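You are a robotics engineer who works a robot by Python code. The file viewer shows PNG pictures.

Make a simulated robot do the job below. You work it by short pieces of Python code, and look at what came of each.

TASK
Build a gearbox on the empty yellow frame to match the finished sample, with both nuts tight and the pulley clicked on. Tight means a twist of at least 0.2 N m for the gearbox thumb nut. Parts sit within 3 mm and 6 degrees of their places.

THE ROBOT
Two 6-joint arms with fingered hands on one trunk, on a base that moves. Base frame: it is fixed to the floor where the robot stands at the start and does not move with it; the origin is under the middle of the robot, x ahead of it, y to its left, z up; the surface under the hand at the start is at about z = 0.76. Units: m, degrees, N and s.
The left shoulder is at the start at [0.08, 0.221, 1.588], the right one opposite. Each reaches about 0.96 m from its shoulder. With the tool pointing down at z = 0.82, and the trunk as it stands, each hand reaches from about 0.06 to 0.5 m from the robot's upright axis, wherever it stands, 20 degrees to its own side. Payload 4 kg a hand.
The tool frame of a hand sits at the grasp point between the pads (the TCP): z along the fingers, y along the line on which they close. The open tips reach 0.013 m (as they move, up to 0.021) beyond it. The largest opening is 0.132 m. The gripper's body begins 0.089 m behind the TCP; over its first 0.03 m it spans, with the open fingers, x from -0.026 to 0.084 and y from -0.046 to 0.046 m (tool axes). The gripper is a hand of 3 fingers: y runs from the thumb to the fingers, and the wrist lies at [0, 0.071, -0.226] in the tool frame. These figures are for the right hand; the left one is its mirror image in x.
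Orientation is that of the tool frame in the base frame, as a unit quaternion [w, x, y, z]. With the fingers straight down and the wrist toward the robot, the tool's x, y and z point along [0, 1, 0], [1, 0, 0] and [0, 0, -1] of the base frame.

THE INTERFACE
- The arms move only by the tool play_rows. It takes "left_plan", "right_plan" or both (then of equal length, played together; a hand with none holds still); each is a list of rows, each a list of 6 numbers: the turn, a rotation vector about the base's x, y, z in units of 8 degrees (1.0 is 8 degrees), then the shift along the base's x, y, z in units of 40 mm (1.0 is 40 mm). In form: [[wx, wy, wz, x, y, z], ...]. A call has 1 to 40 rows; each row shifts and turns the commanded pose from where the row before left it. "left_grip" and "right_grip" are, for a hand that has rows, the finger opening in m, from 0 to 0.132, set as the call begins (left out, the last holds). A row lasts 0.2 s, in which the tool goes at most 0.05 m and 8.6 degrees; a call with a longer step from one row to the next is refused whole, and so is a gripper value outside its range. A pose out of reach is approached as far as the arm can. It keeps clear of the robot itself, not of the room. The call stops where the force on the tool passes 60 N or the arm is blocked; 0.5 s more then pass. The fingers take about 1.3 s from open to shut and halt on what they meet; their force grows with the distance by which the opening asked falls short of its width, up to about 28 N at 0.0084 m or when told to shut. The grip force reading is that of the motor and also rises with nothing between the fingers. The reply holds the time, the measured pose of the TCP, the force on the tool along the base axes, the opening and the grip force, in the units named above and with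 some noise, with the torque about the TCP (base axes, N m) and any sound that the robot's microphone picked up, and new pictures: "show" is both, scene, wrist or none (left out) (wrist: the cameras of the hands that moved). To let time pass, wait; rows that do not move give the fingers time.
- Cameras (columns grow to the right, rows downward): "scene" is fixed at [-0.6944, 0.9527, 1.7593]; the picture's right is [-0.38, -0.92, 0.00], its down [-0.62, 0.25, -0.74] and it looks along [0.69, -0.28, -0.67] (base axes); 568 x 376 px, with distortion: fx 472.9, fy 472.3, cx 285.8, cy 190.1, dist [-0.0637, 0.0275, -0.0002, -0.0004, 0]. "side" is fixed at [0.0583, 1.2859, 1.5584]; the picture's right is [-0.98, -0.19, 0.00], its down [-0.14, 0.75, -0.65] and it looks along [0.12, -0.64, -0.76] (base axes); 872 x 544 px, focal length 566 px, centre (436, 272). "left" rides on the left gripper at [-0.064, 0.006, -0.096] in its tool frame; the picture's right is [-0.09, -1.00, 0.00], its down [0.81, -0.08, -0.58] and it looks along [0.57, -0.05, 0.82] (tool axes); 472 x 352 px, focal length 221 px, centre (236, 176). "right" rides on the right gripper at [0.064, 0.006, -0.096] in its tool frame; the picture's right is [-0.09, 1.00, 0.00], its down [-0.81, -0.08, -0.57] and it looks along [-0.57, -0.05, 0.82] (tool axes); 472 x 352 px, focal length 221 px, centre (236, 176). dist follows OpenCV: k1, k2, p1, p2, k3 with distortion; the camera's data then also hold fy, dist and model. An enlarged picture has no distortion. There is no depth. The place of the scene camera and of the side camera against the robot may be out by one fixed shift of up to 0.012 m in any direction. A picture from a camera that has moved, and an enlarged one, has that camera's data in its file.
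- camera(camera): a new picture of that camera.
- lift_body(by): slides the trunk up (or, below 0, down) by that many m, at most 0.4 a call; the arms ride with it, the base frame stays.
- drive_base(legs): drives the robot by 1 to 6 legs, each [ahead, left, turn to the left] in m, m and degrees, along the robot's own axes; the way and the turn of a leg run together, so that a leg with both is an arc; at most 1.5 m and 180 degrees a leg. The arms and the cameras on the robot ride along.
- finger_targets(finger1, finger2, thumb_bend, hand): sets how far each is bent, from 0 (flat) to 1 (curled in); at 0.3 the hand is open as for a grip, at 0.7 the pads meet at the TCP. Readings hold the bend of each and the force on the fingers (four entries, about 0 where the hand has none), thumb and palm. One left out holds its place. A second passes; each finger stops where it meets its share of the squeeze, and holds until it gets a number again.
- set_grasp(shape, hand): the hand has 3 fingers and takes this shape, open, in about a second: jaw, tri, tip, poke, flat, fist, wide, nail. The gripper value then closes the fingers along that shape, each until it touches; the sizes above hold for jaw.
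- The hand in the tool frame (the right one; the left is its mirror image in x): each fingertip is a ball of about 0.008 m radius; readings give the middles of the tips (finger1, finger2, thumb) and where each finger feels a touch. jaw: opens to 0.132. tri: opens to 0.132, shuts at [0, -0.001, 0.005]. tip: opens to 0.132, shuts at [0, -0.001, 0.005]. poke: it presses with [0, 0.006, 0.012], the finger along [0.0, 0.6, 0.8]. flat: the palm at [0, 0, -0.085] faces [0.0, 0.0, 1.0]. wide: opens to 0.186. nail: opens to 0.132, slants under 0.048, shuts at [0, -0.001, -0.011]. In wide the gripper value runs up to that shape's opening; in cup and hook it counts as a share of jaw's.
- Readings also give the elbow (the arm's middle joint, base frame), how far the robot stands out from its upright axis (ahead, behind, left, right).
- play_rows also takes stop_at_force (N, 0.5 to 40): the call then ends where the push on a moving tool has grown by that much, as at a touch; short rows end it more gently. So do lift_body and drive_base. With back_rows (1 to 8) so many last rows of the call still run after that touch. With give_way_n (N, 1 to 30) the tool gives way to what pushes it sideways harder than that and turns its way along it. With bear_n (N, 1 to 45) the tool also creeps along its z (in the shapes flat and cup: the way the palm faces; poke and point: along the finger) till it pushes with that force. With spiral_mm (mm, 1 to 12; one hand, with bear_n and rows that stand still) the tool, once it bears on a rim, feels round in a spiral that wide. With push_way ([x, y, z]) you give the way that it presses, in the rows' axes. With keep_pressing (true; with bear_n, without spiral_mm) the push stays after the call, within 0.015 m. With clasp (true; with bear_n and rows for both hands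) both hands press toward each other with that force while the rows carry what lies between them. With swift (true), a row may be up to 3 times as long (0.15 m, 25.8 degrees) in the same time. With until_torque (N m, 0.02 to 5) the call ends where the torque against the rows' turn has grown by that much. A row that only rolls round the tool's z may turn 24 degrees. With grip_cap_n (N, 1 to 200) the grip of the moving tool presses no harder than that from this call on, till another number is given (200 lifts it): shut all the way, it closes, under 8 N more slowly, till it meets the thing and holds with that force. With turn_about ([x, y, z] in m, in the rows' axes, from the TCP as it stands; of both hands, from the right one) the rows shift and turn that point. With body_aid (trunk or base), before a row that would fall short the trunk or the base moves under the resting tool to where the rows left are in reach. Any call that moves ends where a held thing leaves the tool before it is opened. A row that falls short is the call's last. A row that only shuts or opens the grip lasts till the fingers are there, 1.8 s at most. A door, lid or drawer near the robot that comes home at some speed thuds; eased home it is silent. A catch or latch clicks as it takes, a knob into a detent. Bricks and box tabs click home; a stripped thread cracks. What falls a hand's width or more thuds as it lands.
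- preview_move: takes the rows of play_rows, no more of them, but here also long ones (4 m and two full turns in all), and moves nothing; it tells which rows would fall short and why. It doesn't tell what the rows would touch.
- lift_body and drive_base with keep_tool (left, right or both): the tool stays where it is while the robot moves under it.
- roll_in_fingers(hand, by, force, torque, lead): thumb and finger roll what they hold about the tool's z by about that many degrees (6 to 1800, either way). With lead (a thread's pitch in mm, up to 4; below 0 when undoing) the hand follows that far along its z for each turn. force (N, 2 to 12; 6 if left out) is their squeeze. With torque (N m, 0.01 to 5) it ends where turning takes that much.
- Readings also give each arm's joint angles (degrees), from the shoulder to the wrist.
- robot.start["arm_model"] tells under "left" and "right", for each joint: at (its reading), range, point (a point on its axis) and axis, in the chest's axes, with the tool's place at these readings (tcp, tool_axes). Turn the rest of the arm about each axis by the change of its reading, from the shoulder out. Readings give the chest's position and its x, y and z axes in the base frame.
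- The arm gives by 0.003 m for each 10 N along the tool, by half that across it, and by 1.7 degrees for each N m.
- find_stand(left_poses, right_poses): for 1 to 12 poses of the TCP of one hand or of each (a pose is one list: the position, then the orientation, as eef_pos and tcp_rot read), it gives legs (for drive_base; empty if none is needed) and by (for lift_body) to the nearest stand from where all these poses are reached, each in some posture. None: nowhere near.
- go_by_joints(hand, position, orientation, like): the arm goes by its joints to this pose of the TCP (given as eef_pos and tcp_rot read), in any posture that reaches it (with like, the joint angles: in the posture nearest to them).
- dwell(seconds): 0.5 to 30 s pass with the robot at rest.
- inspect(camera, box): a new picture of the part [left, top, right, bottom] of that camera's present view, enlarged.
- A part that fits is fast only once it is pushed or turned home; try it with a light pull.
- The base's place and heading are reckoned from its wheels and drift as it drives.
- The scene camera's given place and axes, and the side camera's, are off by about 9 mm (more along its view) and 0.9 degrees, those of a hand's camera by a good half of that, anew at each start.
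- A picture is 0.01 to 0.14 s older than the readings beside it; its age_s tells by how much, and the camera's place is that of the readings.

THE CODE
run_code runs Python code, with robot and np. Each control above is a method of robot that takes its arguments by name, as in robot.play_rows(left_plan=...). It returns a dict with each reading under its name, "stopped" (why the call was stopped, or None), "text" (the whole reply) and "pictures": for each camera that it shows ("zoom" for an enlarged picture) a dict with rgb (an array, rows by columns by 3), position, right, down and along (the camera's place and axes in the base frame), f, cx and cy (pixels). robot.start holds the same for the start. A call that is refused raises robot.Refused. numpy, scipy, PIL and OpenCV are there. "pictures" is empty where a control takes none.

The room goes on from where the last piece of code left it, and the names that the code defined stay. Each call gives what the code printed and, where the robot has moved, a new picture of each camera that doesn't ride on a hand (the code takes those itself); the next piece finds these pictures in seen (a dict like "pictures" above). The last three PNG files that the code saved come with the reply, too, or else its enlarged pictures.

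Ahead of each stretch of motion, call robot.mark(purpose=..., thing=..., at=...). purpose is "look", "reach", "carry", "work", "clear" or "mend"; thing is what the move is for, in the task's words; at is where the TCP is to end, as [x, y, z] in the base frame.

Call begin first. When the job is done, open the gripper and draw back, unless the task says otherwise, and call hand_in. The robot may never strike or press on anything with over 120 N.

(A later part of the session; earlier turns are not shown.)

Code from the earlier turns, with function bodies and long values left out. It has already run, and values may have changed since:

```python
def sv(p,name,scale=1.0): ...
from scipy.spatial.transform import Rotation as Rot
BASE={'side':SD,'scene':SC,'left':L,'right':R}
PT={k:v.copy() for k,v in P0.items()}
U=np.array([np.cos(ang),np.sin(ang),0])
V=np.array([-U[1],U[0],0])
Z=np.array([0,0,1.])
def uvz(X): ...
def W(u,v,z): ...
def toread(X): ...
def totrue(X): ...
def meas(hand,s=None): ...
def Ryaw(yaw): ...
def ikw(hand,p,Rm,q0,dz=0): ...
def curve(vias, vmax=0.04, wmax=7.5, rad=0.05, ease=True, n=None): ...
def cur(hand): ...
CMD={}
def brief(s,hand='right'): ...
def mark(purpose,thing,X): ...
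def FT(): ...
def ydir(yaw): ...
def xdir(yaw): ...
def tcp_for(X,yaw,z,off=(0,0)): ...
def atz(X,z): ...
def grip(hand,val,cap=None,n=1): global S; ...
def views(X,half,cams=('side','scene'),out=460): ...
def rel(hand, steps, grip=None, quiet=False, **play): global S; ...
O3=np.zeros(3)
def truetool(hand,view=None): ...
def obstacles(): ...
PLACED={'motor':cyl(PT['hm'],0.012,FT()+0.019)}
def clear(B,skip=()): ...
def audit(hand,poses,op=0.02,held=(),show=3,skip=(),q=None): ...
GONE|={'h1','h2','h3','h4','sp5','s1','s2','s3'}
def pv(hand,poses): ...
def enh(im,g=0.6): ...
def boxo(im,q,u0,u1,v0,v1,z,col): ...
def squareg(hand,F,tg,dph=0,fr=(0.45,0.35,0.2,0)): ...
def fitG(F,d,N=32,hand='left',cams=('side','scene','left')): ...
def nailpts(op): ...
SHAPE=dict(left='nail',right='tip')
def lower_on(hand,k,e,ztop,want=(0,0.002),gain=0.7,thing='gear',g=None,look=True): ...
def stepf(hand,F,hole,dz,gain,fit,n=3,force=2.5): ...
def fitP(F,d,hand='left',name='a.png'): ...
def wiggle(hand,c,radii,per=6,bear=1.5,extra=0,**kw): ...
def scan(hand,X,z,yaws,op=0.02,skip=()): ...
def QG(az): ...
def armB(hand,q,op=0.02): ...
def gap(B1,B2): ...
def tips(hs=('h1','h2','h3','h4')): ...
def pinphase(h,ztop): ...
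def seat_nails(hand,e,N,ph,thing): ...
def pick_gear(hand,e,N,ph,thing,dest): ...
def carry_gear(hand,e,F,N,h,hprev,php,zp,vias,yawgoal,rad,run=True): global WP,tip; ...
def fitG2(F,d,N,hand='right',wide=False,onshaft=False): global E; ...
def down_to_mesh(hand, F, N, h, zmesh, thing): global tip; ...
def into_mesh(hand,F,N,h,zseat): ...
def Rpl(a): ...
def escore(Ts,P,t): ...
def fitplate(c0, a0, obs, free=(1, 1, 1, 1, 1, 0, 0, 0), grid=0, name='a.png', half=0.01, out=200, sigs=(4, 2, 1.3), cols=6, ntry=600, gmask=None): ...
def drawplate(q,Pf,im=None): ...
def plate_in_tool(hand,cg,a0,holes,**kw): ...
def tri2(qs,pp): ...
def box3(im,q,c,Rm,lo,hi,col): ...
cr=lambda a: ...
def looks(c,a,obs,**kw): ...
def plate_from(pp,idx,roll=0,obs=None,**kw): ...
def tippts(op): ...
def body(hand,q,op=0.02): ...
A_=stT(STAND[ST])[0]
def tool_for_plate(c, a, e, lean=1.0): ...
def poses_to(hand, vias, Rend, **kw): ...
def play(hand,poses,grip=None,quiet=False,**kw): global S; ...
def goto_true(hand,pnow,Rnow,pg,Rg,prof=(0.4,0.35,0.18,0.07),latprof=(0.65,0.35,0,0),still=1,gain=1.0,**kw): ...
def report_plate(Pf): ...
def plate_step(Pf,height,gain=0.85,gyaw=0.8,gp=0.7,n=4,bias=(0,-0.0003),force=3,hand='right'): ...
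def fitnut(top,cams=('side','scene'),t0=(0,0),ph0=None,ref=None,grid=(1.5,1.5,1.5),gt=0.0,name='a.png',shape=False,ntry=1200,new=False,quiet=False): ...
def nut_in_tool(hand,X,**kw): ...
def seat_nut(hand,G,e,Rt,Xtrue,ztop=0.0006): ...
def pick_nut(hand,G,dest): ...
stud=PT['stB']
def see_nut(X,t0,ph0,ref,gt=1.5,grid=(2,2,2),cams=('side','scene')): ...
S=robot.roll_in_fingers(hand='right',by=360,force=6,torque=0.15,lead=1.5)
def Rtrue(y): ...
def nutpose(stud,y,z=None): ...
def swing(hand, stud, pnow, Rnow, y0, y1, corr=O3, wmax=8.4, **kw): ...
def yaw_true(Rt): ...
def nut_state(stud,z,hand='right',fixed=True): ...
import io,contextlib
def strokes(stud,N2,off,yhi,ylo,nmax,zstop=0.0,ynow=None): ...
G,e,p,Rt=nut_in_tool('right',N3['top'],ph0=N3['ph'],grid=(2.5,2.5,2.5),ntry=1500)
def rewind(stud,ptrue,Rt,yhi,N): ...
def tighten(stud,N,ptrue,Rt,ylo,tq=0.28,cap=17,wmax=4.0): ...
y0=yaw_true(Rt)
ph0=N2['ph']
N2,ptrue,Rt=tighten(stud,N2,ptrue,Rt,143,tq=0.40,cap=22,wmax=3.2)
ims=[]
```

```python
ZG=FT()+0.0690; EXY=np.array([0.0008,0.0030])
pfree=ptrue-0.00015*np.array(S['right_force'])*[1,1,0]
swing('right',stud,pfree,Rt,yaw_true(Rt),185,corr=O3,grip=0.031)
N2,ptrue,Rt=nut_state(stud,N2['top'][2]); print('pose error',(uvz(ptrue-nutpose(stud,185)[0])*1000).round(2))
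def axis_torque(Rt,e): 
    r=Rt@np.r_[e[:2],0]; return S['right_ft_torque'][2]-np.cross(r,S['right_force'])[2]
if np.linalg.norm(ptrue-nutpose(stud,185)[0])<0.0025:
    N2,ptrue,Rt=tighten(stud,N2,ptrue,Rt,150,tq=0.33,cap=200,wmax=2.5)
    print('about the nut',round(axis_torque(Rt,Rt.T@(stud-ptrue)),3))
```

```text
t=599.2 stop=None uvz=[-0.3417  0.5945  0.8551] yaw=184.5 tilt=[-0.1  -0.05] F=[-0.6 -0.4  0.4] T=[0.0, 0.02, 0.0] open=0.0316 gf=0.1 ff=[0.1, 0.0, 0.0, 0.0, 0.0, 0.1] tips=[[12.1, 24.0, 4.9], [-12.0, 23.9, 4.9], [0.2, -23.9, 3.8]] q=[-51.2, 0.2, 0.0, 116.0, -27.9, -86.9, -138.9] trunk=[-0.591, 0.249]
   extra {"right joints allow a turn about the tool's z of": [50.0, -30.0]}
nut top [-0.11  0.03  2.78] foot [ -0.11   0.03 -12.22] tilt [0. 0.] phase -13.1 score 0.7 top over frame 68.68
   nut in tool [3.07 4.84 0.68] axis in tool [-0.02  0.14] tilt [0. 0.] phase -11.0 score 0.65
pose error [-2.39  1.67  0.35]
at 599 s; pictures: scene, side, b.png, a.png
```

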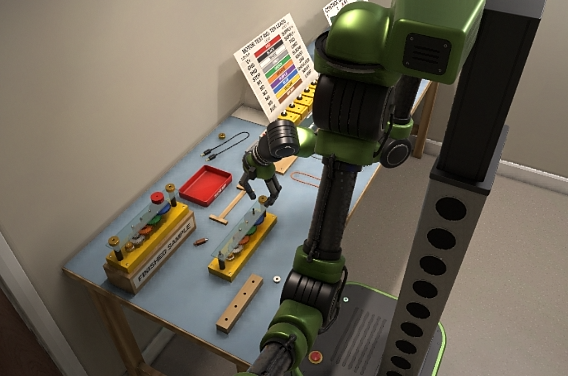

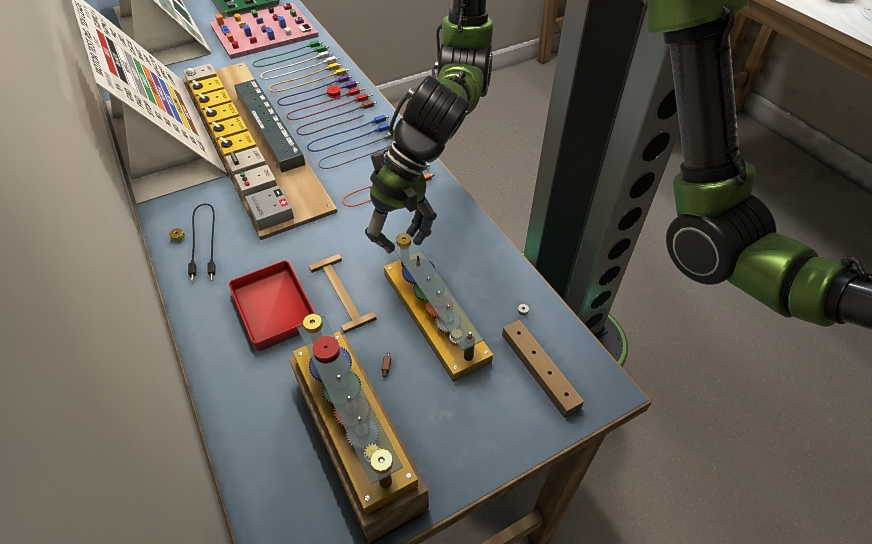

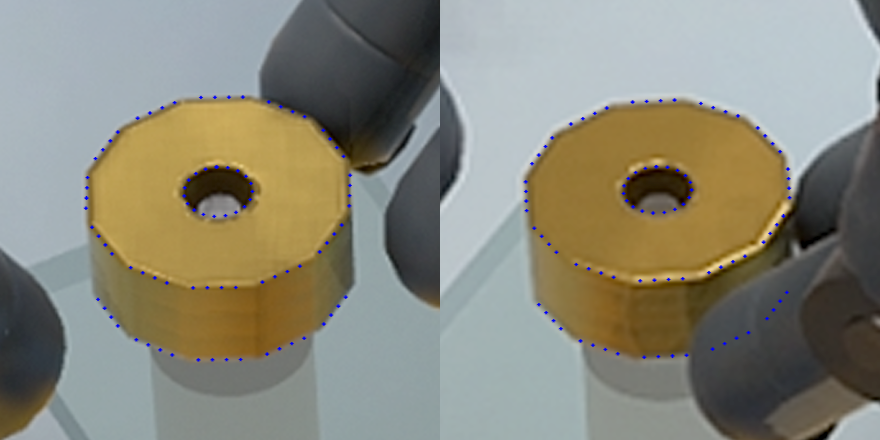

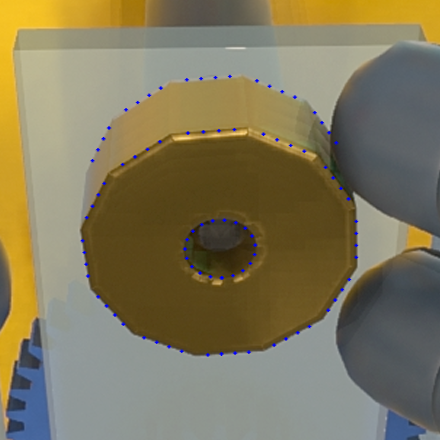

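```python
d=nutpose(stud,185)[0]-ptrue
rel('right',[(d*0.6,O3),(d*0.4,O3)],quiet=True)
grip('right',0.0,cap=200)
N2,ptrue,Rt=nut_state(stud,N2['top'][2])
def turn_step(stud,N,ptrue,Rt,deg,tq):
    y0=yaw_true(Rt); c=atz(stud,ptrue[2]); n=int(np.ceil(deg/2.5)); steps=[]; pp=ptrue
    for i in range(1,n+1):
        p1=c+Rot.from_rotvec(-np.radians(deg*i/n)*Z).apply(ptrue-c); steps.append((p1-pp,-np.radians(deg/n)*Z)); pp=p1
    rel('right',steps,quiet=True,until_torque=tq)
    with contextlib.redirect_stdout(io.StringIO()): N1,ptrue,Rt=nut_state(stud,N['top'][2])
    e=Rt.T@(N1['top']-ptrue); T_=axis_torque(Rt,e)
    print('t',S['clock'],'hand',round(y0-yaw_true(Rt),1),'nut',round((N['ph']-N1['ph']+8)%30-8,1),'phase',round(N1['ph'],1),'torque',round(T_,3),'F',S['right_force'],'ff',S['right_finger forces'],'in tool',(e*1000).round(1),S.get('heard'),(S['stopped'] or '')[:70])
    return N1,ptrue,Rt,T_
T_=0
for k in range(3):
    N2,ptrue,Rt,T_=turn_step(stud,N2,ptrue,Rt,11,max(0.06,0.40-T_))
    if T_>0.31 or S['stopped']: break
```

```text
t=601.8 stop=None uvz=[-0.3407  0.5934  0.8542] yaw=184.5 tilt=[-0.1  -0.31] F=[-0.1 -2.5  0.4] T=[-0.05, 0.09, -0.01] open=0.0182 gf=28.0 ff=[15.1, 14.8, 0.1, 0.0, 24.5, 0.1] tips=[[11.8, 16.8, 4.9], [-12.0, 16.0, 4.8], [-0.3, -14.4, 3.2]] q=[-51.1, -0.1, 0.0, 116.3, -27.8, -86.9, -138.8] trunk=[-0.591, 0.249]
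   extra {'left_mean force': [0.03, 0.02, 0.02], 'right_mean force': [-0.77, -0.43, 0.0], 'right_touch': [[0.009, 0.0121, 0.0055], [-0.008, 0.0126, 0.0053], [0.0001, -0.0088, 0.0029]], "right joints allow a turn about the tool's z of": [50.0, -30.0]}
nut top [0.03 0.02 2.59] foot [  0.03   0.02 -12.41] tilt [0. 0.] phase -9.5 score 0.52 top over frame 68.49
   nut in tool [ 1.16  3.15 -0.08] axis in tool [-0.1   0.18] tilt [0. 0.] phase -8.5 score 0.54
t 603.4 hand 10.5 nut 0.5 phase -10.0 torque 0.31 F [-2.4, 1.2, 0.6] ff [22.3, 14.8, 0.0, 0.0, 26.5, 0.1] in tool [ 1.4  3.5 -0.4] None
at 603 s; pictures: scene, side, b.png, a.png
```

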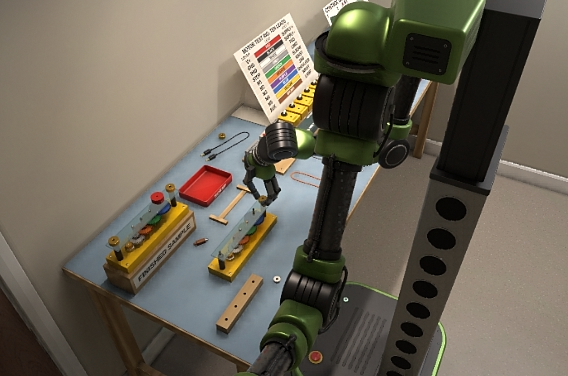

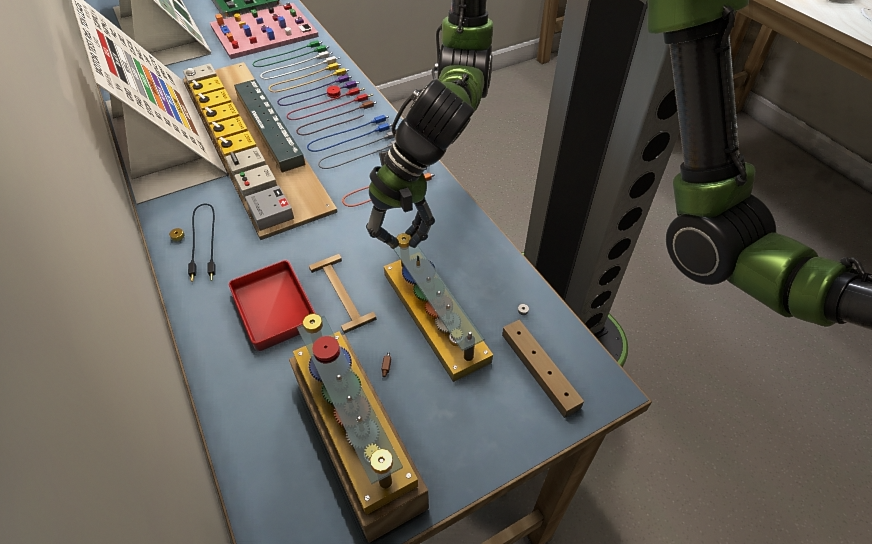

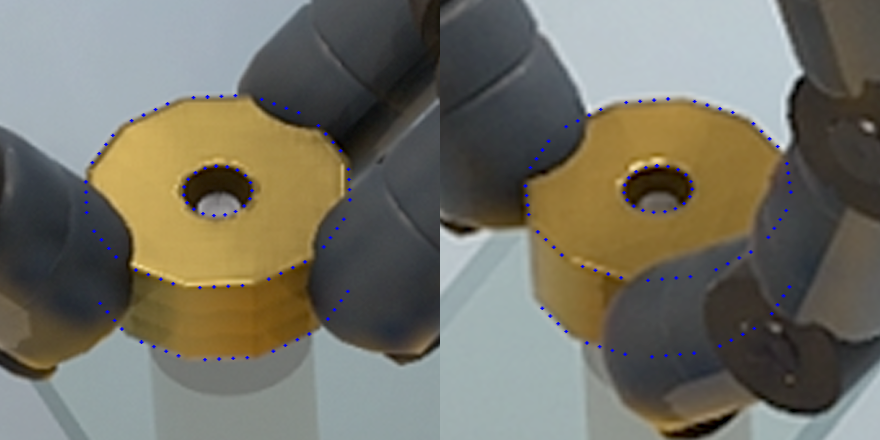

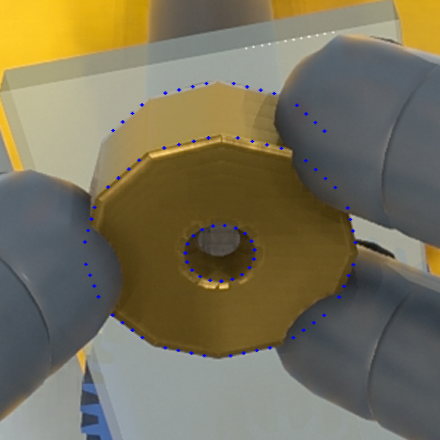

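```python
PLACED['nB']=('cyl',uvz(PT['stB'])[:2],0.013,FT()+0.069)
print({k:obstacles()[k] for k in('rig','sign','wall','rack')})
for y in(100,110,120,130,140,150,160):
    hov=tcp_for(PT['nutB'],y,0.7775,(0,0.002)); q_,e_=ikw('right',toread(hov),Ryaw(y),np.array([-15,30,0,70,-20,-70,-120.])); 
    print(y,q_.round().astype(int),round(e_,4),clear(body('right',q_,0.034),skip=('table','nutB')),clear(body('right',q_,0.034),skip=('table','nutB','wall')),pv('right',[(toread(atz(cur('right')[:3],0.9)),Ryaw(170)),(toread(atz(hov,0.88)),Ryaw(y)),(toread(hov),Ryaw(y))]))
qs=views(W(-0.03,0.90,0.79),0.14,out=640); ims=[]
for q in qs:
    im=enh(q['rgb'],.8)
    for k in('rig','sign'):
        o=obstacles()[k]; boxo(im,q,o[1][0],o[2][0],o[1][1],o[2][1],0.7616,(0,255,0))
    ims.append(im)
sv(np.hstack(ims),'a.png')
```

```text
{'rig': ('box', array([-0.09,  0.63,  0.72]), array([0.5  , 0.86 , 0.825])), 'sign': ('box', array([0.085, 0.82 , 0.72 ]), array([0.5 , 1.  , 1.07])), 'wall': ('box', array([-2.   ,  0.995,  0.   ]), array([2. , 1.2, 3. ])), 'rack': ('box', array([-0.71 ,  0.478,  0.72 ]), array([-0.535,  0.513,  0.786]))}
100 [ -6  49   0  27 -41 -77 -84] 0.0 (9, 'wall', 34) (38, 'rig', 5) every row is in reach
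110 [ -5  44   0  37 -41 -74 -95] 0.0 (11, 'wall', 34) (30, 'rig', 5) every row is in reach
120 [  -5   40    0   43  -39  -70 -105] 0.0 (13, 'wall', 34) (24, 'rig', 5) every row is in reach
130 [  -4   38    0   48  -35  -65 -116] 0.0 (13, 'wall', 17) (18, 'rig', 5) every row is in reach
140 [  -4   35    0   52  -31  -60 -127] 0.0 (6, 'wall', 17) (14, 'rig', 5) every row is in reach
150 [  -3   34    0   55  -25  -56 -139] 0.0 (1, 'wall', 17) (11, 'rig', 5) every row is in reach
160 [  -2   32    0   57  -18  -53 -152] 0.0 (-3, 'wall', 17) (9, 'rig', 5) every row is in reach
at 603 s; pictures: scene, side, a.png
```

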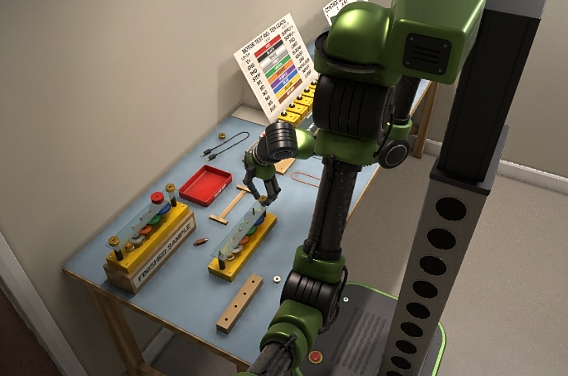

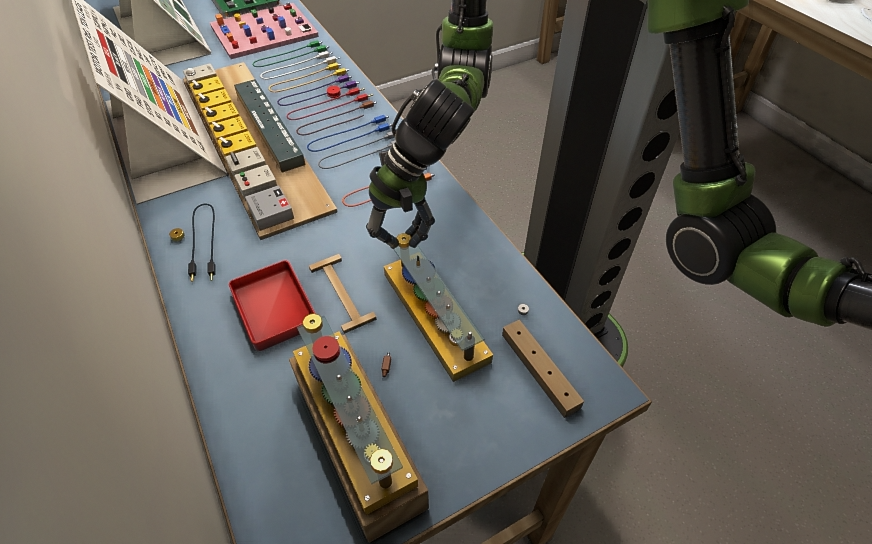

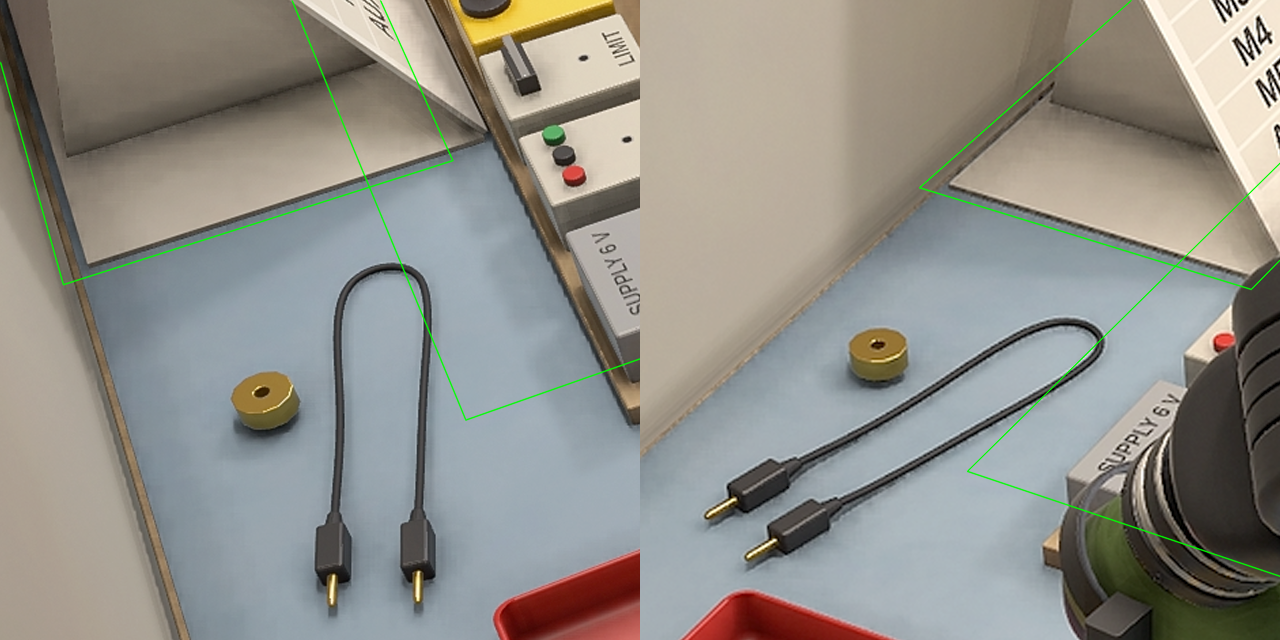

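```python
import inspect
print({k:uvz(v).round(4) for k,v in PT.items()})
brief(S,'right')
for c in('side','scene'):
    P=robot.camera(camera=c)['pictures'][c]; sv(P['rgb'],c+'.png')
qs=views(PT['nutB'],0.07); sv(np.hstack([enh(q['rgb'],.75) for q in qs]),'a.png')
```

```text
{'h4': array([-0.391 ,  0.5888,  0.7866]), 'h3': array([-0.4272,  0.5886,  0.7866]), 'h2': array([-0.461 ,  0.5885,  0.7866]), 'h1': array([-0.4922,  0.5883,  0.7866]), 'hm': array([-0.521 ,  0.5882,  0.7866]), 'fs1': array([-0.3322,  0.6171,  0.7877]), 'fs2': array([-0.3318,  0.5611,  0.7878]), 'fs3': array([-0.5638,  0.56  ,  0.7878]), 'fs4': array([-0.5641,  0.6159,  0.7878]), 'stB': array([-0.339 ,  0.589 ,  0.8525]), 'stA': array([-0.557 ,  0.588 ,  0.8526]), 'nutA': array([-0.2673,  0.5698,  0.7769]), 'blue': array([-0.4177,  0.4404,  0.7767]), 'fc1': array([-0.3232,  0.6249,  0.7866]), 'fc2': array([-0.3231,  0.5531,  0.7866]), 'fc3': array([-0.5727,  0.5518,  0.7866]), 'fc4': array([-0.5729,  0.6234,  0.7866]), 'Spul': array([-0.5321,  0.793 ,  0.9335]), 'collar': array([-0.5106,  0.4498,  0.7697]), 's1': array([-0.5576,  0.4931,  0.8385]), 'sb': array([-0.5996,  0.4928,  0.8547]), 's2': array([-0.6414,  0.4927,  0.8383]), 's3': array([-0.6834,  0.4924,  0.8383]), 'pil1': array([-0.6136,  0.5386,  0.8105]), 'pil2': array([-0.6279,  0.5812,  0.8105]), 'sp2': array([-0.6431,  0.405 ,  0.7792]), 'rc3': array([-0.7052,  0.4763,  0.7852]), 'rc4': array([-0.7055,  0.508 ,  0.7851]), 'white': array([-0.6763,  0.6588,  0.7768]), 'orange': array([-0.2054,  0.5273,  0.7768]), 'green': array([-0.0417,  0.4564,  0.7767]), 'nutB': array([-0.047 ,  0.9333,  0.7765]), 'pulley': array([0.2724, 0.4838, 0.7747]), 'sp5': array([0.1836, 0.519 , 0.7866]), 'sp4': array([-0.4837,  0.9151,  0.7944]), 'SnA': array([-0.6982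,  0.7921,  0.9262]), 'SnB': array([-0.4803,  0.7932,  0.9262]), 'motor': array([0.4481, 0.5393, 0.8008]), 'sp3': array([-0.6374,  0.8752,  0.7713]), 'motor2': array([-0.5207,  0.5883,  0.8053]), 'th1': array([-0.4919,  0.5871,  0.8445]), 'th2': array([-0.4622,  0.5879,  0.8446]), 'th3': array([-0.4276,  0.5883,  0.8444]), 'th4': array([-0.3907,  0.5883,  0.8607])}
t=603.4 stop=None uvz=[-0.341   0.5918  0.854 ] yaw=174.0 tilt=[-0.38 -0.28] F=[-2.5 -1.1  0.6] T=[-0.08, 0.07, 0.3] open=0.0182 gf=27.7 ff=[22.3, 14.8, 0.0, 0.0, 26.5, 0.1] tips=[[11.8, 16.8, 4.9], [-12.0, 16.0, 4.8], [-0.3, -14.4, 3.2]] q=[-52.2, 1.3, 0.0, 114.7, -32.8, -91.9, -129.7] trunk=[-0.591, 0.249]
   extra {'right_touch': [[0.0089, 0.0149, 0.0054], [-0.0085, 0.0124, 0.0051], [0.0009, -0.0087, 0.0029]], "right joints allow a turn about the tool's z of": [40.0, -40.0]}
at 603 s; pictures: side.png, scene.png, a.png
```

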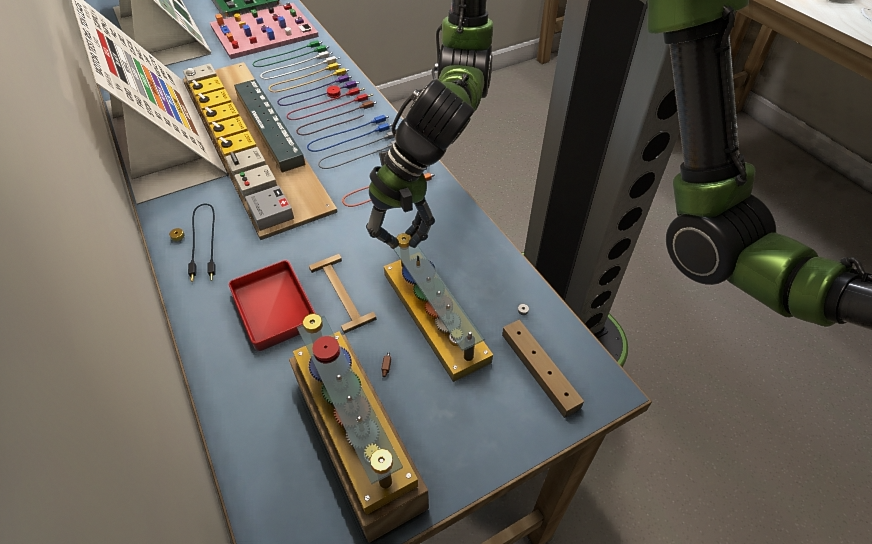

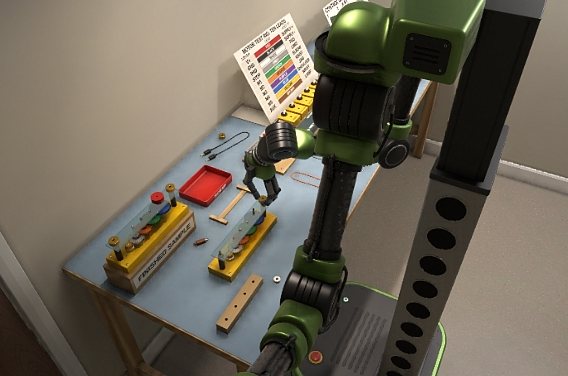

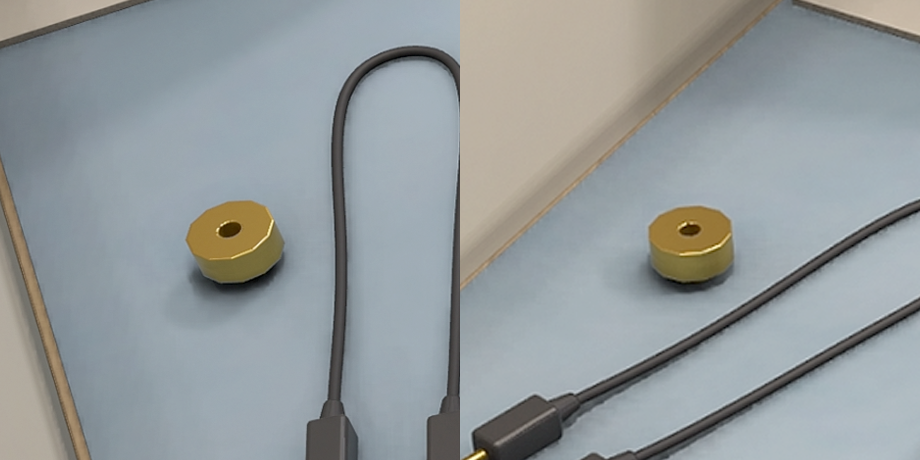

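```python
def onplane(q,px,z):
    d=q['along']+(px[0]-q['cx'])/q['f']*q['right']+(px[1]-q['cy'])/q['f']*q['down']; return q['position']+d*(z-q['position'][2])/d[2]
cordS=[onplane(qs[0],p,0.7635) for p in [(335,395),(339,330),(341,270),(338,200),(337,140),(345,90),(375,60),(415,50)]]
cordC=[onplane(qs[1],(p[0]-460,p[1]),0.7635) for p in [(585,398),(650,370),(720,335),(790,285),(850,238),(905,208)]]
print([ (uvz(c-PT['nutB'])*1000).round(1)[:2].tolist() for c in cordS]); print([ (uvz(c-PT['nutB'])*1000).round(1)[:2].tolist() for c in cordC])
Nb=fitnut(PT['nutB'],ph0=-9,ref=PT['nutB'],name='a.png')
cord=np.vstack([np.linspace(a,b,10) for a,b in zip(cordS[:-1],cordS[1:])])
for y in (100,110,120,125,130,140):
    c=tcp_for(Nb['top'],y,0.77,(0,0.0019)); out=[]
    for (x_,y_) in((0.012,0.025),(-0.012,0.025),(0,-0.025)):
        P=c+x_*xdir(y)+y_*ydir(y); out.append(round(np.linalg.norm((cord-P)[:,:2],axis=1).min()*1000,1))
    print(y,out,uvz(ydir(y)).round(2))
print(SHAPE,PLACED.keys(),GONE)
```

```text
[[-69.6, -11.3], [-43.7, -18.5], [-18.7, -24.9], [12.2, -31.1], [39.4, -37.1], [61.3, -44.7], [70.8, -56.5], [69.3, -69.0]]
[[-71.3, -9.0], [-50.8, -18.3], [-26.4, -27.1], [4.9, -31.7], [34.1, -34.6], [55.5, -41.1]]
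nut top [ 0.15  0.02 -0.25] foot [  0.15   0.02 -16.25] tilt [0. 0.] vertex phase -9.6 shape [12.95 10.    3.25] 0.75
100 [np.float64(8.4), np.float64(30.2), np.float64(38.1)] [-0.98 -0.17 -0.  ]
110 [np.float64(5.8), np.float64(25.7), np.float64(42.2)] [-0.94 -0.34 -0.  ]
120 [np.float64(3.9), np.float64(21.3), np.float64(46.0)] [-0.87 -0.5  -0.  ]
125 [np.float64(3.2), np.float64(19.1), np.float64(47.6)] [-0.82 -0.57 -0.  ]
130 [np.float64(3.0), np.float64(17.0), np.float64(49.2)] [-0.77 -0.64 -0.  ]
140 [np.float64(2.3), np.float64(13.2), np.float64(51.8)] [-0.64 -0.77 -0.  ]
{'left': 'nail', 'right': 'tip'} dict_keys(['motor', 'sh3', 'sh4', 'sh1', 'sh2', 'spc3', 'spc2', 'spc4', 'sampletop', 'SnA', 'SnB', 'Spul', 'Sblue', 'wall', 'sample', 'Sframe', 'spc1', 'gw', 'gwp', 'pilA', 'pilB', 'go', 'gop', 'gg', 'ggp', 'gb', 'gbp', 'tray', 'bat1', 'bat2', 'plug', 'frame', 'spine', 'plate', 'nB']) {'h3', 'nutA', 's2', 'green', 'motor', 'sb', 's1', 'hm', 'pil1', 'sp2', 'pil2', 'sp5', 'h4', 'h1', 'sp4', 'white', 'orange', 's3', 'blue', 'h2'}
at 603 s; pictures: a.png
```

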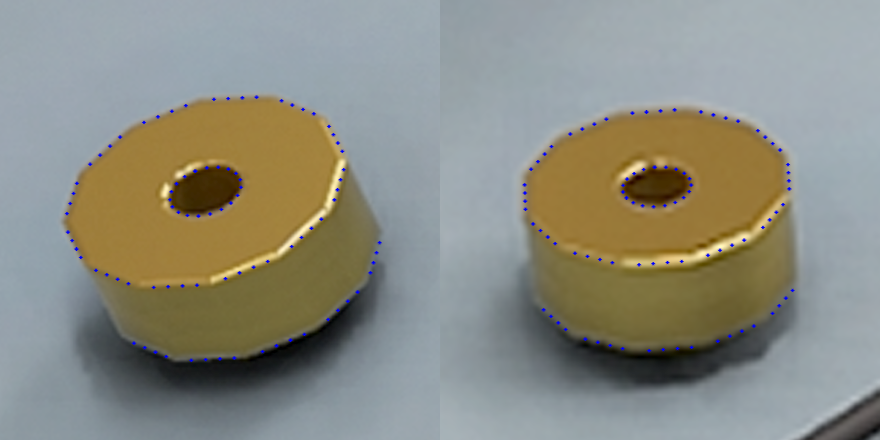

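```python
print(PLACED['wall'])
cord=np.vstack([np.linspace(a,b,10) for a,b in zip(cordS[:-1],cordS[1:])])
PT['nutB']=Nb['top'].copy()
q=np.array(S['right_joint angles'])
for y in (130,120,110,100,95,90,85,80,70):
    c=tcp_for(Nb['top'],y,Nb['top'][2]+0.0006,(0,0.0019)); out=[]
    for op in(0.030,0.032):
        o=[]
        for (x_,y_) in((0.012,op/2+0.0085),(-0.012,op/2+0.0085)):
            P=c+x_*xdir(y)+y_*ydir(y); o.append(round(float(np.linalg.norm((cord-P)[:,:2],axis=1).min()*1000),1))
        out.append(o)
    q,e=ikw('right',toread(c),Ryaw(y),q); q,e=ikw('right',toread(c),Ryaw(y),q)
    print(y,out,q.round(),round(e,4),clear(body('right',q,0.032),skip=('table',)))
```

```text
('box', array([-2.   ,  0.995,  0.   ]), array([2. , 1.2, 3. ]))
130 [[3.9, 18.3], [3.4, 17.4]] [  -4.   38.    0.   48.  -36.  -65. -116.] 0.0 (13, 'wall', 17)
120 [[5.1, 22.3], [4.3, 21.6]] [  -5.   40.    0.   43.  -39.  -69. -105.] 0.0 (14, 'wall', 34)
110 [[6.8, 26.5], [6.1, 26.0]] [ -5.  44.   0.  37. -41. -74. -95.] 0.0 (11, 'wall', 34)
100 [[8.9, 30.8], [8.6, 30.4]] [ -6.  49.   0.  27. -41. -77. -84.] 0.0 (9, 'wall', 34)
95 [[10.4, 33.0], [10.0, 32.6]] [ -6.  54.   0.  17. -41. -76. -77.] 0.0 (8, 'wall', 34)
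90 [[11.8, 35.1], [11.6, 34.8]] [ -5.  54.   0.  17. -41. -79. -73.] 0.0048 (12, 'wall', 26)
85 [[13.5, 37.1], [13.3, 37.0]] [ -5.  53.   0.  21. -39. -84. -71.] 0.0123 (12, 'wall', 26)
80 [[15.2, 39.1], [15.1, 39.0]] [ -5.  52.   0.  22. -38. -87. -68.] 0.0173 (12, 'wall', 26)
70 [[19.0, 42.9], [19.1, 43.0]] [ -5.  53.   0.  22. -35. -93. -61.] 0.0268 (10, 'wall', 26)
at 603 s; pictures: none, as the robot has not moved
```

```python
def lean(R,deg,ax=U): return Rot.from_rotvec(np.radians(deg)*ax).as_matrix()@R
for yw,ln in((97,0),(97,3),(97,4),(92,3),(92,4),(102,3)):
    Rg=lean(Rtrue(yw),ln); c=Nb['top']-Rg@np.array([0,0.0019,0.0006])
    q=np.array([-5,44,0,37,-41,-74,-95.]); q,e=ikw('right',toread(c),A_.T@Rg,q); q,e=ikw('right',toread(c),A_.T@Rg,q)
    B=body('right',q,0.032); c2=c+0.025*Z; q2,e2=ikw('right',toread(c2),A_.T@Rg,q)
    dc=[round(float((np.linalg.norm(cord-(c+Rg@np.array(a)),axis=1).min()-r-0.0018)*1000),1) for a,r in tippts(0.031)[:2]]
    print(yw,ln,'tool z',uvz(Rg[:,2]).round(3),q.round(),round(e,4),clear(B,skip=('table',)),clear(body('right',q2,0.032),skip=('table',)),'cord',dc)
```

```text
97 0 tool z [ 0.  0. -1.] [ -6.  51.   0.  22. -41. -77. -80.] 0.0 (8, 'wall', 34) (8, 'wall', 34) cord [3.4, 3.9]
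97 3 tool z [ 0.     0.052 -0.999] [ -6.  45.   0.  34. -41. -79. -82.] 0.0 (16, 'wall', 34) (16, 'wall', 34) cord [3.1, 4.2]
97 4 tool z [-0.     0.07  -0.998] [ -6.  44.   0.  36. -41. -79. -82.] 0.0 (19, 'wall', 34) (19, 'wall', 34) cord [3.0, 4.4]
92 3 tool z [ 0.     0.052 -0.999] [ -6.  48.   0.  29. -41. -80. -77.] 0.0 (16, 'wall', 34) (16, 'wall', 34) cord [4.2, 6.0]
92 4 tool z [-0.     0.07  -0.998] [ -6.  46.   0.  32. -41. -81. -77.] 0.0 (18, 'wall', 34) (18, 'wall', 34) cord [4.2, 6.1]
102 3 tool z [ 0.     0.052 -0.999] [ -6.  43.   0.  38. -41. -77. -87.] 0.0 (17, 'wall', 34) (17, 'wall', 34) cord [2.0, 2.6]
at 603 s; pictures: none, as the robot has not moved
```

```python
RgB=lean(Rtrue(96),3); pgB=Nb['top']-RgB@np.array([0,0.0019,0.0006])
hov=pgB+0.024*Z
CMD['right']=None
p0=totrue(meas('right')[0])
vias=[p0+0.035*Z, W(-0.22,0.76,0.90), hov+0.04*Z-0.015*V-0.015*U, hov]
ps=poses_to('right',vias,RgB,vmax=0.04,rad=[0.012,0.06,0.03])
# keep the heading until the fingers are above the nut
def poses_late(hand,vias,Rend,i0=1,i1=2,**kw):
    p0,R0=CMD.get(hand) or meas(hand); cv=curve([np.r_[totrue(p0),0]]+[np.r_[v,0] for v in vias],**kw); n=len(cv)
    w=Rot.from_matrix(A_.T@Rend@R0.T).as_rotvec()
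    return [(toread(x[:3]),Rot.from_rotvec(w*np.clip((i+1-i0)/(n-i0-i1),0,1)).as_matrix()@R0) for i,x in enumerate(cv)]
ps=poses_late('right',vias,RgB,vmax=0.038,rad=[0.012,0.06,0.03])
print(len(ps),pv('right',ps)); audit('right',ps,0.032,show=1,skip=('table',))
```

```text
16 every row is in reach
0 [-0.341  0.592  0.872] [ -52    3    0  116  -33  -94 -131] dq 2 0.0 (8, 'nB', 0)  other arm 217
1 [-0.328  0.61   0.89 ] [ -49    5    0  117  -34  -98 -131] dq 4 0.0 (21, 'nB', 8)  other arm 229
2 [-0.307  0.639  0.892] [ -45    6    0  115  -35  -98 -129] dq 5 0.0 (27, 'nB', 8)  other arm 258
3 [-0.287  0.667  0.894] [ -40    8    0  113  -36  -99 -128] dq 4 0.0 (55, 'nB', 9)  other arm 289
4 [-0.266  0.696  0.896] [ -36   11    0  110  -36  -99 -127] dq 4 0.0 (83, 'nB', 11)  other arm 321
5 [-0.245  0.725  0.897] [ -32   13    0  107  -37  -99 -125] dq 4 0.0 (100, 'tray', 15)  other arm 354
6 [-0.223  0.752  0.896] [ -28   16    0  103  -38  -99 -122] dq 4 0.0 (98, 'tray', 15)  other arm 379
7 [-0.2    0.779  0.891] [ -24   18    0   99  -38  -99 -119] dq 4 0.0 (91, 'tray', 8)  other arm 389
8 [-0.176  0.804  0.884] [ -21   21    0   94  -39  -98 -116] dq 5 0.0 (77, 'rig', 15)  other arm 393
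9 [-0.152  0.828  0.875] [ -18   23    0   88  -39  -97 -111] dq 6 0.0 (51, 'rig', 15)  other arm 399
10 [-0.127  0.852  0.866] [ -15   26    0   81  -40  -96 -107] dq 7 0.0 (29, 'rig', 15)  other arm 405
11 [-0.103  0.876  0.857] [ -12   30    0   74  -40  -95 -102] dq 8 0.0 (29, 'rig', 14)  other arm 412
12 [-0.079  0.9    0.848] [ -9  35   0  65 -40 -94 -96] dq 9 0.0 (23, 'rig', 0)  other arm 421
13 [-0.057  0.921  0.829] [ -7  40   0  53 -40 -91 -89] dq 12 0.0 (29, 'wall', 34)  other arm 427
14 [-0.048  0.93   0.81 ] [ -6  42   0  45 -41 -86 -86] dq 8 0.0 (20, 'wall', 34)  other arm 430
15 [-0.045  0.933  0.801] [ -6  44   0  41 -41 -84 -85] dq 4 0.0 (16, 'wall', 34)  other arm 431
at 603 s; pictures: scene, side
```

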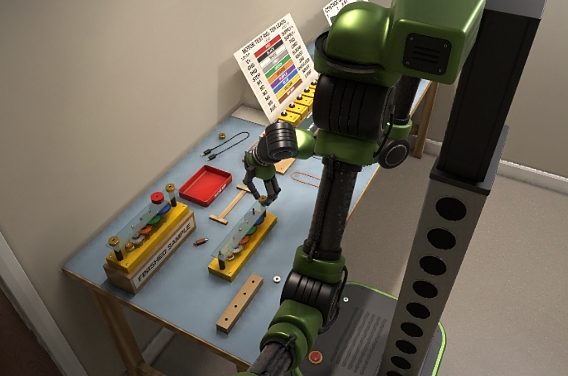

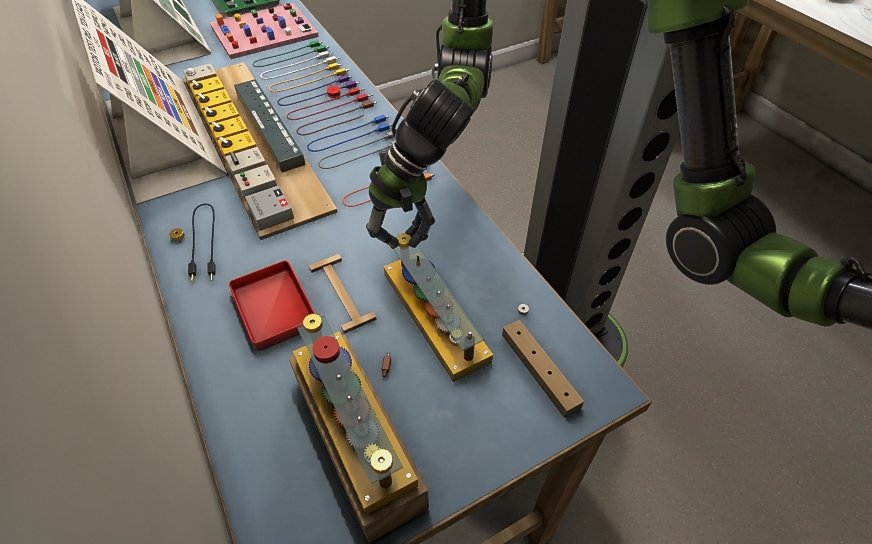

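```python
mark('clear','thumb nut',p0+0.02*Z)
grip('right',0.033,cap=6)
p0r,R0r=meas('right'); p0=totrue(p0r); CMD['right']=(p0r,R0r)
up=[(p0r+0.008*Z,R0r),(p0r+0.021*Z,R0r)]
CMD['right']=up[-1]
vias=[p0+0.042*Z, W(-0.22,0.76,0.90), hov+0.04*Z-0.015*V-0.015*U, hov]
ps=up+poses_late('right',vias,RgB,i0=0,i1=2,vmax=0.038,rad=[0.012,0.06,0.03])
CMD['right']=(p0r,R0r)
print([uvz(totrue(p)).round(3).tolist() for p,_ in ps[:5]],pv('right',ps))
mark('reach','thumb nut',hov)
play('right',ps)
G,e,p,Rt=nut_in_tool('right',PT['nutB'],ph0=-9.6,grid=(4,4,3),ntry=2500)
```

```text
t=605.3 stop=None uvz=[-0.3406  0.592   0.8544] yaw=173.6 tilt=[-0.38 -0.28] F=[-0.6 -1.1 -0.4] T=[0.02, 0.0, 0.02] open=0.0339 gf=0.1 ff=[0.1, 0.1, 0.1, 0.1, 0.0, 0.0] tips=[[11.7, 25.4, 5.7], [-12.1, 25.3, 4.5], [0.3, -26.5, 4.5]] q=[-52.2, 1.3, 0.0, 114.7, -33.1, -92.1, -129.3] trunk=[-0.591, 0.249]
   extra {'left_mean force': [-0.25, -0.26, 0.02], 'right_mean force': [-0.43, -0.04, -0.24], "right joints allow a turn about the tool's z of": [40.0, -40.0]}
[[-0.341, 0.592, 0.862], [-0.341, 0.592, 0.875], [-0.339, 0.594, 0.893], [-0.318, 0.624, 0.897], [-0.296, 0.654, 0.898]] every row is in reach
17 rows
t=609.2 stop=None uvz=[-0.0427  0.934   0.8014] yaw=95.9 tilt=[0.44 2.62] F=[ 0.6 -0.2  0.5] T=[-0.01, 0.01, -0.01] open=0.0339 gf=0.1 ff=[0.0, 0.0, 0.1, 0.0, 0.0, 0.1] tips=[[11.7, 25.4, 5.7], [-12.1, 25.3, 4.5], [0.3, -26.5, 4.5]] q=[-5.5, 42.5, 0.0, 43.6, -40.8, -85.0, -85.7] trunk=[-0.591, 0.249]
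   extra {"right joints allow a turn about the tool's z of": [20.0, -70.0]}
   nut in tool [ 0.98  5.18 24.  ] axis in tool [-2.68 -0.74] tilt [0. 0.] phase -10.1 score 0.84
at 609 s; pictures: scene, side, a.png
```

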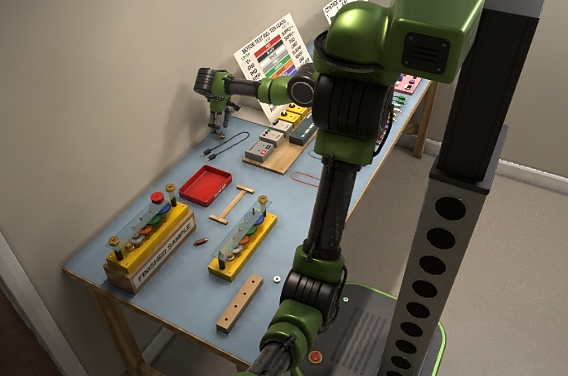

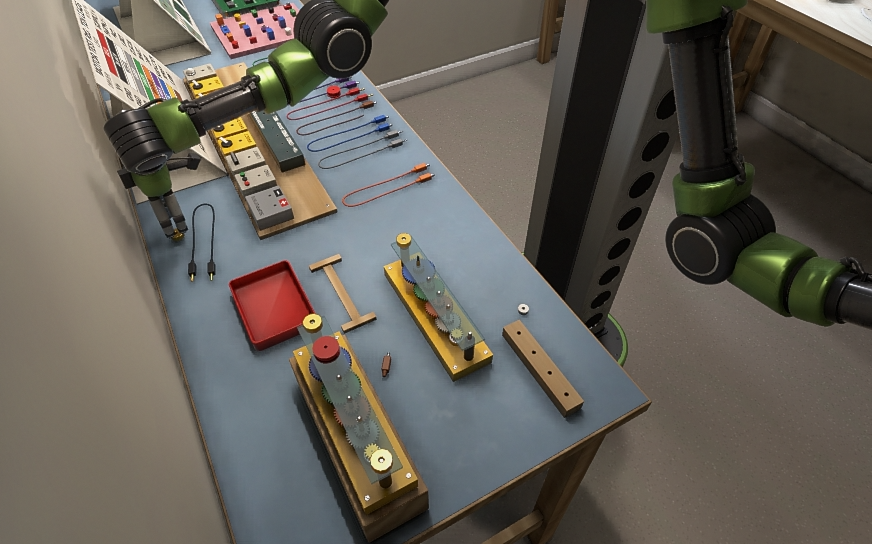

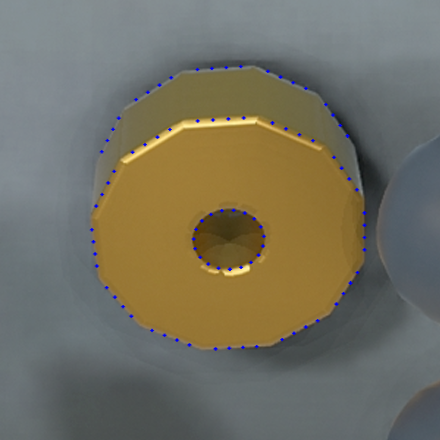

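```python
d=Rt@(e-np.array([0,0.0019,0.0008])); print(uvz(d)*1000); d[:2]*=0.92
mark('reach','thumb nut',cur('right')[:3]+d)
rel('right',[(d*[0.7,0.7,0.3],O3),(d*[0.3,0.3,0.35],O3),(d*[0,0,0.25],O3),(d*[0,0,0.1],O3),(O3,O3)])
G,e,p,Rt=nut_in_tool('right',PT['nutB'],ph0=G['ph'],grid=(4,4,3),ntry=2500)
sv(BASE['right'],'right.png',2)
```

```text
[ -2.9797  -0.1987 -23.2606]
t=610.4 stop=None uvz=[-0.0468  0.9348  0.777 ] yaw=95.9 tilt=[0.58 2.7 ] F=[0.3 0.1 0.6] T=[0.02, -0.02, 0.01] open=0.0339 gf=0.1 ff=[0.0, 0.1, 0.0, 0.0, 0.1, 0.0] tips=[[11.7, 25.4, 5.7], [-12.1, 25.3, 4.5], [0.3, -26.5, 4.5]] q=[-5.9, 44.5, 0.0, 35.8, -41.4, -80.7, -81.5] trunk=[-0.591, 0.249]
   extra {"right joints allow a turn about the tool's z of": [10.0, -70.0]}
   nut in tool [1.08 1.01 0.06] axis in tool [-2.7  -0.78] tilt [0. 0.] phase -9.8 score 0.83
at 610 s; pictures: scene, side, a.png, right.png
```

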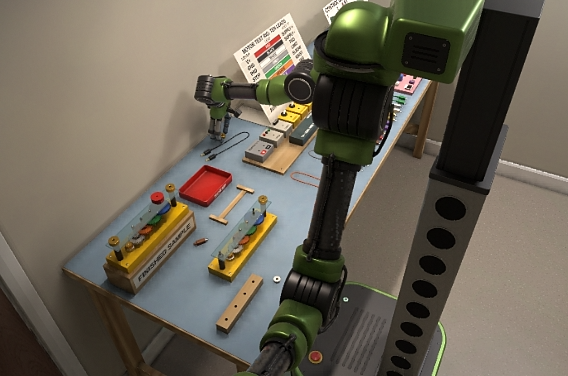

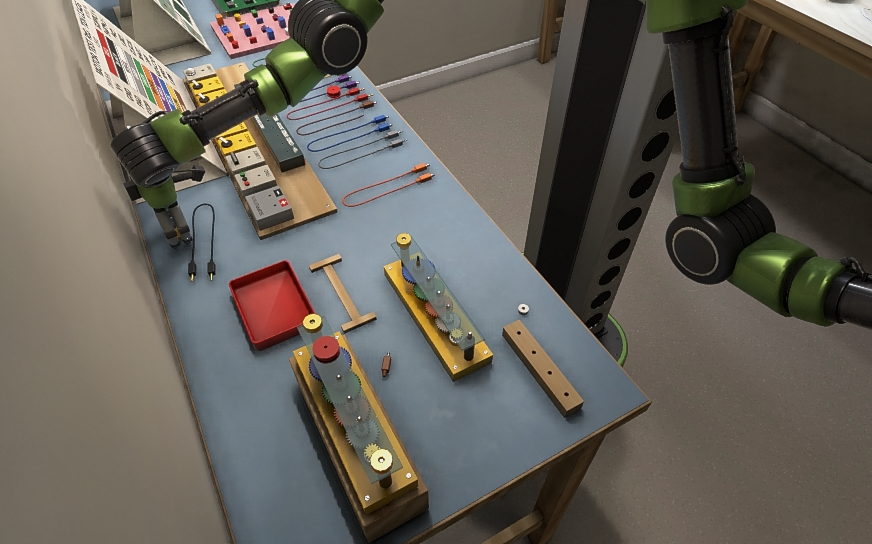

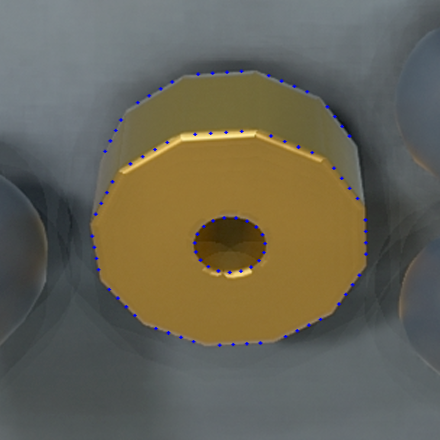

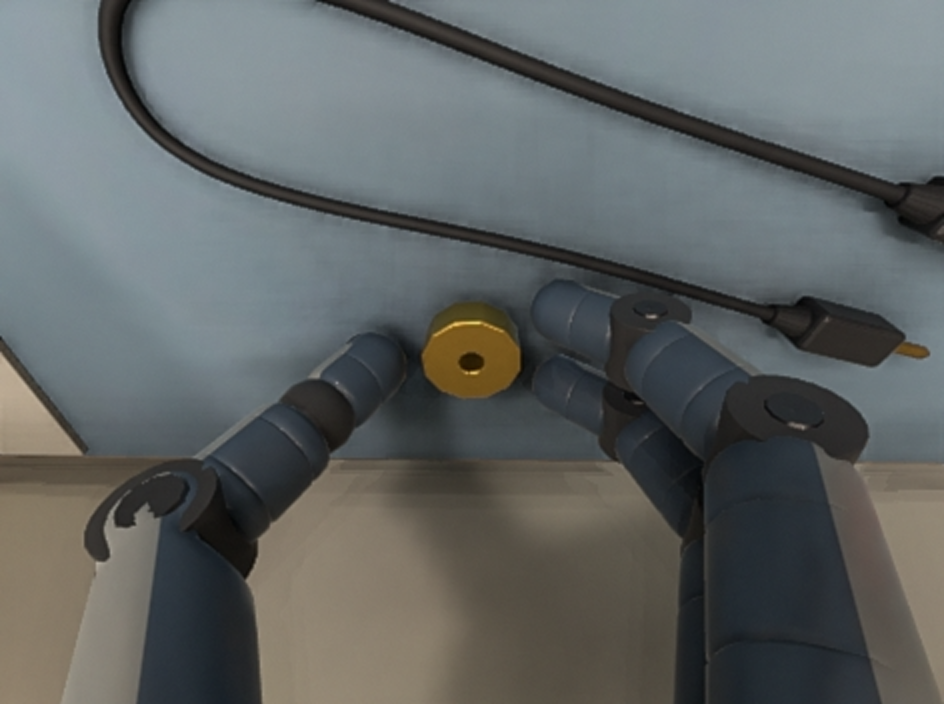

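```python
studA=PT['stA'].copy()
G,e,p,Rt=pick_nut('right',G,studA+0.02*Z)
```

```text
t=611.8 stop=None uvz=[-0.0468  0.9346  0.7768] yaw=95.9 tilt=[0.36 2.77] F=[-0.1  0.8  0.1] T=[0.03, -0.06, -0.03] open=0.0195 gf=5.7 ff=[3.0, 2.2, 0.1, 0.0, 5.1, 0.0] tips=[[12.2, 16.4, 4.9], [-11.8, 17.2, 4.8], [0.0, -17.0, 3.0]] q=[-5.9, 44.4, 0.0, 35.8, -41.3, -80.7, -81.5] trunk=[-0.591, 0.249]
   extra {'left_mean force': [-0.04, 0.14, 0.1], 'right_mean force': [-0.06, 0.26, 0.11], 'right_touch': [[0.0078, 0.0116, 0.0055], [-0.0076, 0.0119, 0.0047], [-0.0001, -0.0103, 0.0046]], "right joints allow a turn about the tool's z of": [10.0, -70.0]}
   nut in tool [ 0.83  2.13 -0.34] axis in tool [-1.92  1.66] tilt [-2.33 -1.03] phase -8.2 score 0.74
t=613.1 stop=None uvz=[-0.0475  0.9333  0.802 ] yaw=95.9 tilt=[0.36 2.77] F=[ 0.3  0.4 -1. ] T=[0.01, 0.02, 0.04] open=0.0195 gf=5.9 ff=[3.0, 2.2, 0.0, 0.0, 5.3, 0.1] tips=[[12.2, 16.4, 4.9], [-11.8, 17.2, 4.8], [0.0, -17.0, 3.0]] q=[-6.0, 42.5, 0.0, 43.8, -40.8, -85.3, -85.4] trunk=[-0.591, 0.249]
   extra {'right_touch': [[0.0078, 0.0125, 0.0048], [-0.0076, 0.0121, 0.0057], [0.0003, -0.0103, 0.0043]], "right joints allow a turn about the tool's z of": [20.0, -70.0]}
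   nut in tool [-0.22  2.01  1.08] axis in tool [-1.59 -0.82] tilt [ 0.21 -1.08] phase -5.6 score 0.68
at 613 s; pictures: scene, side, a.png
```

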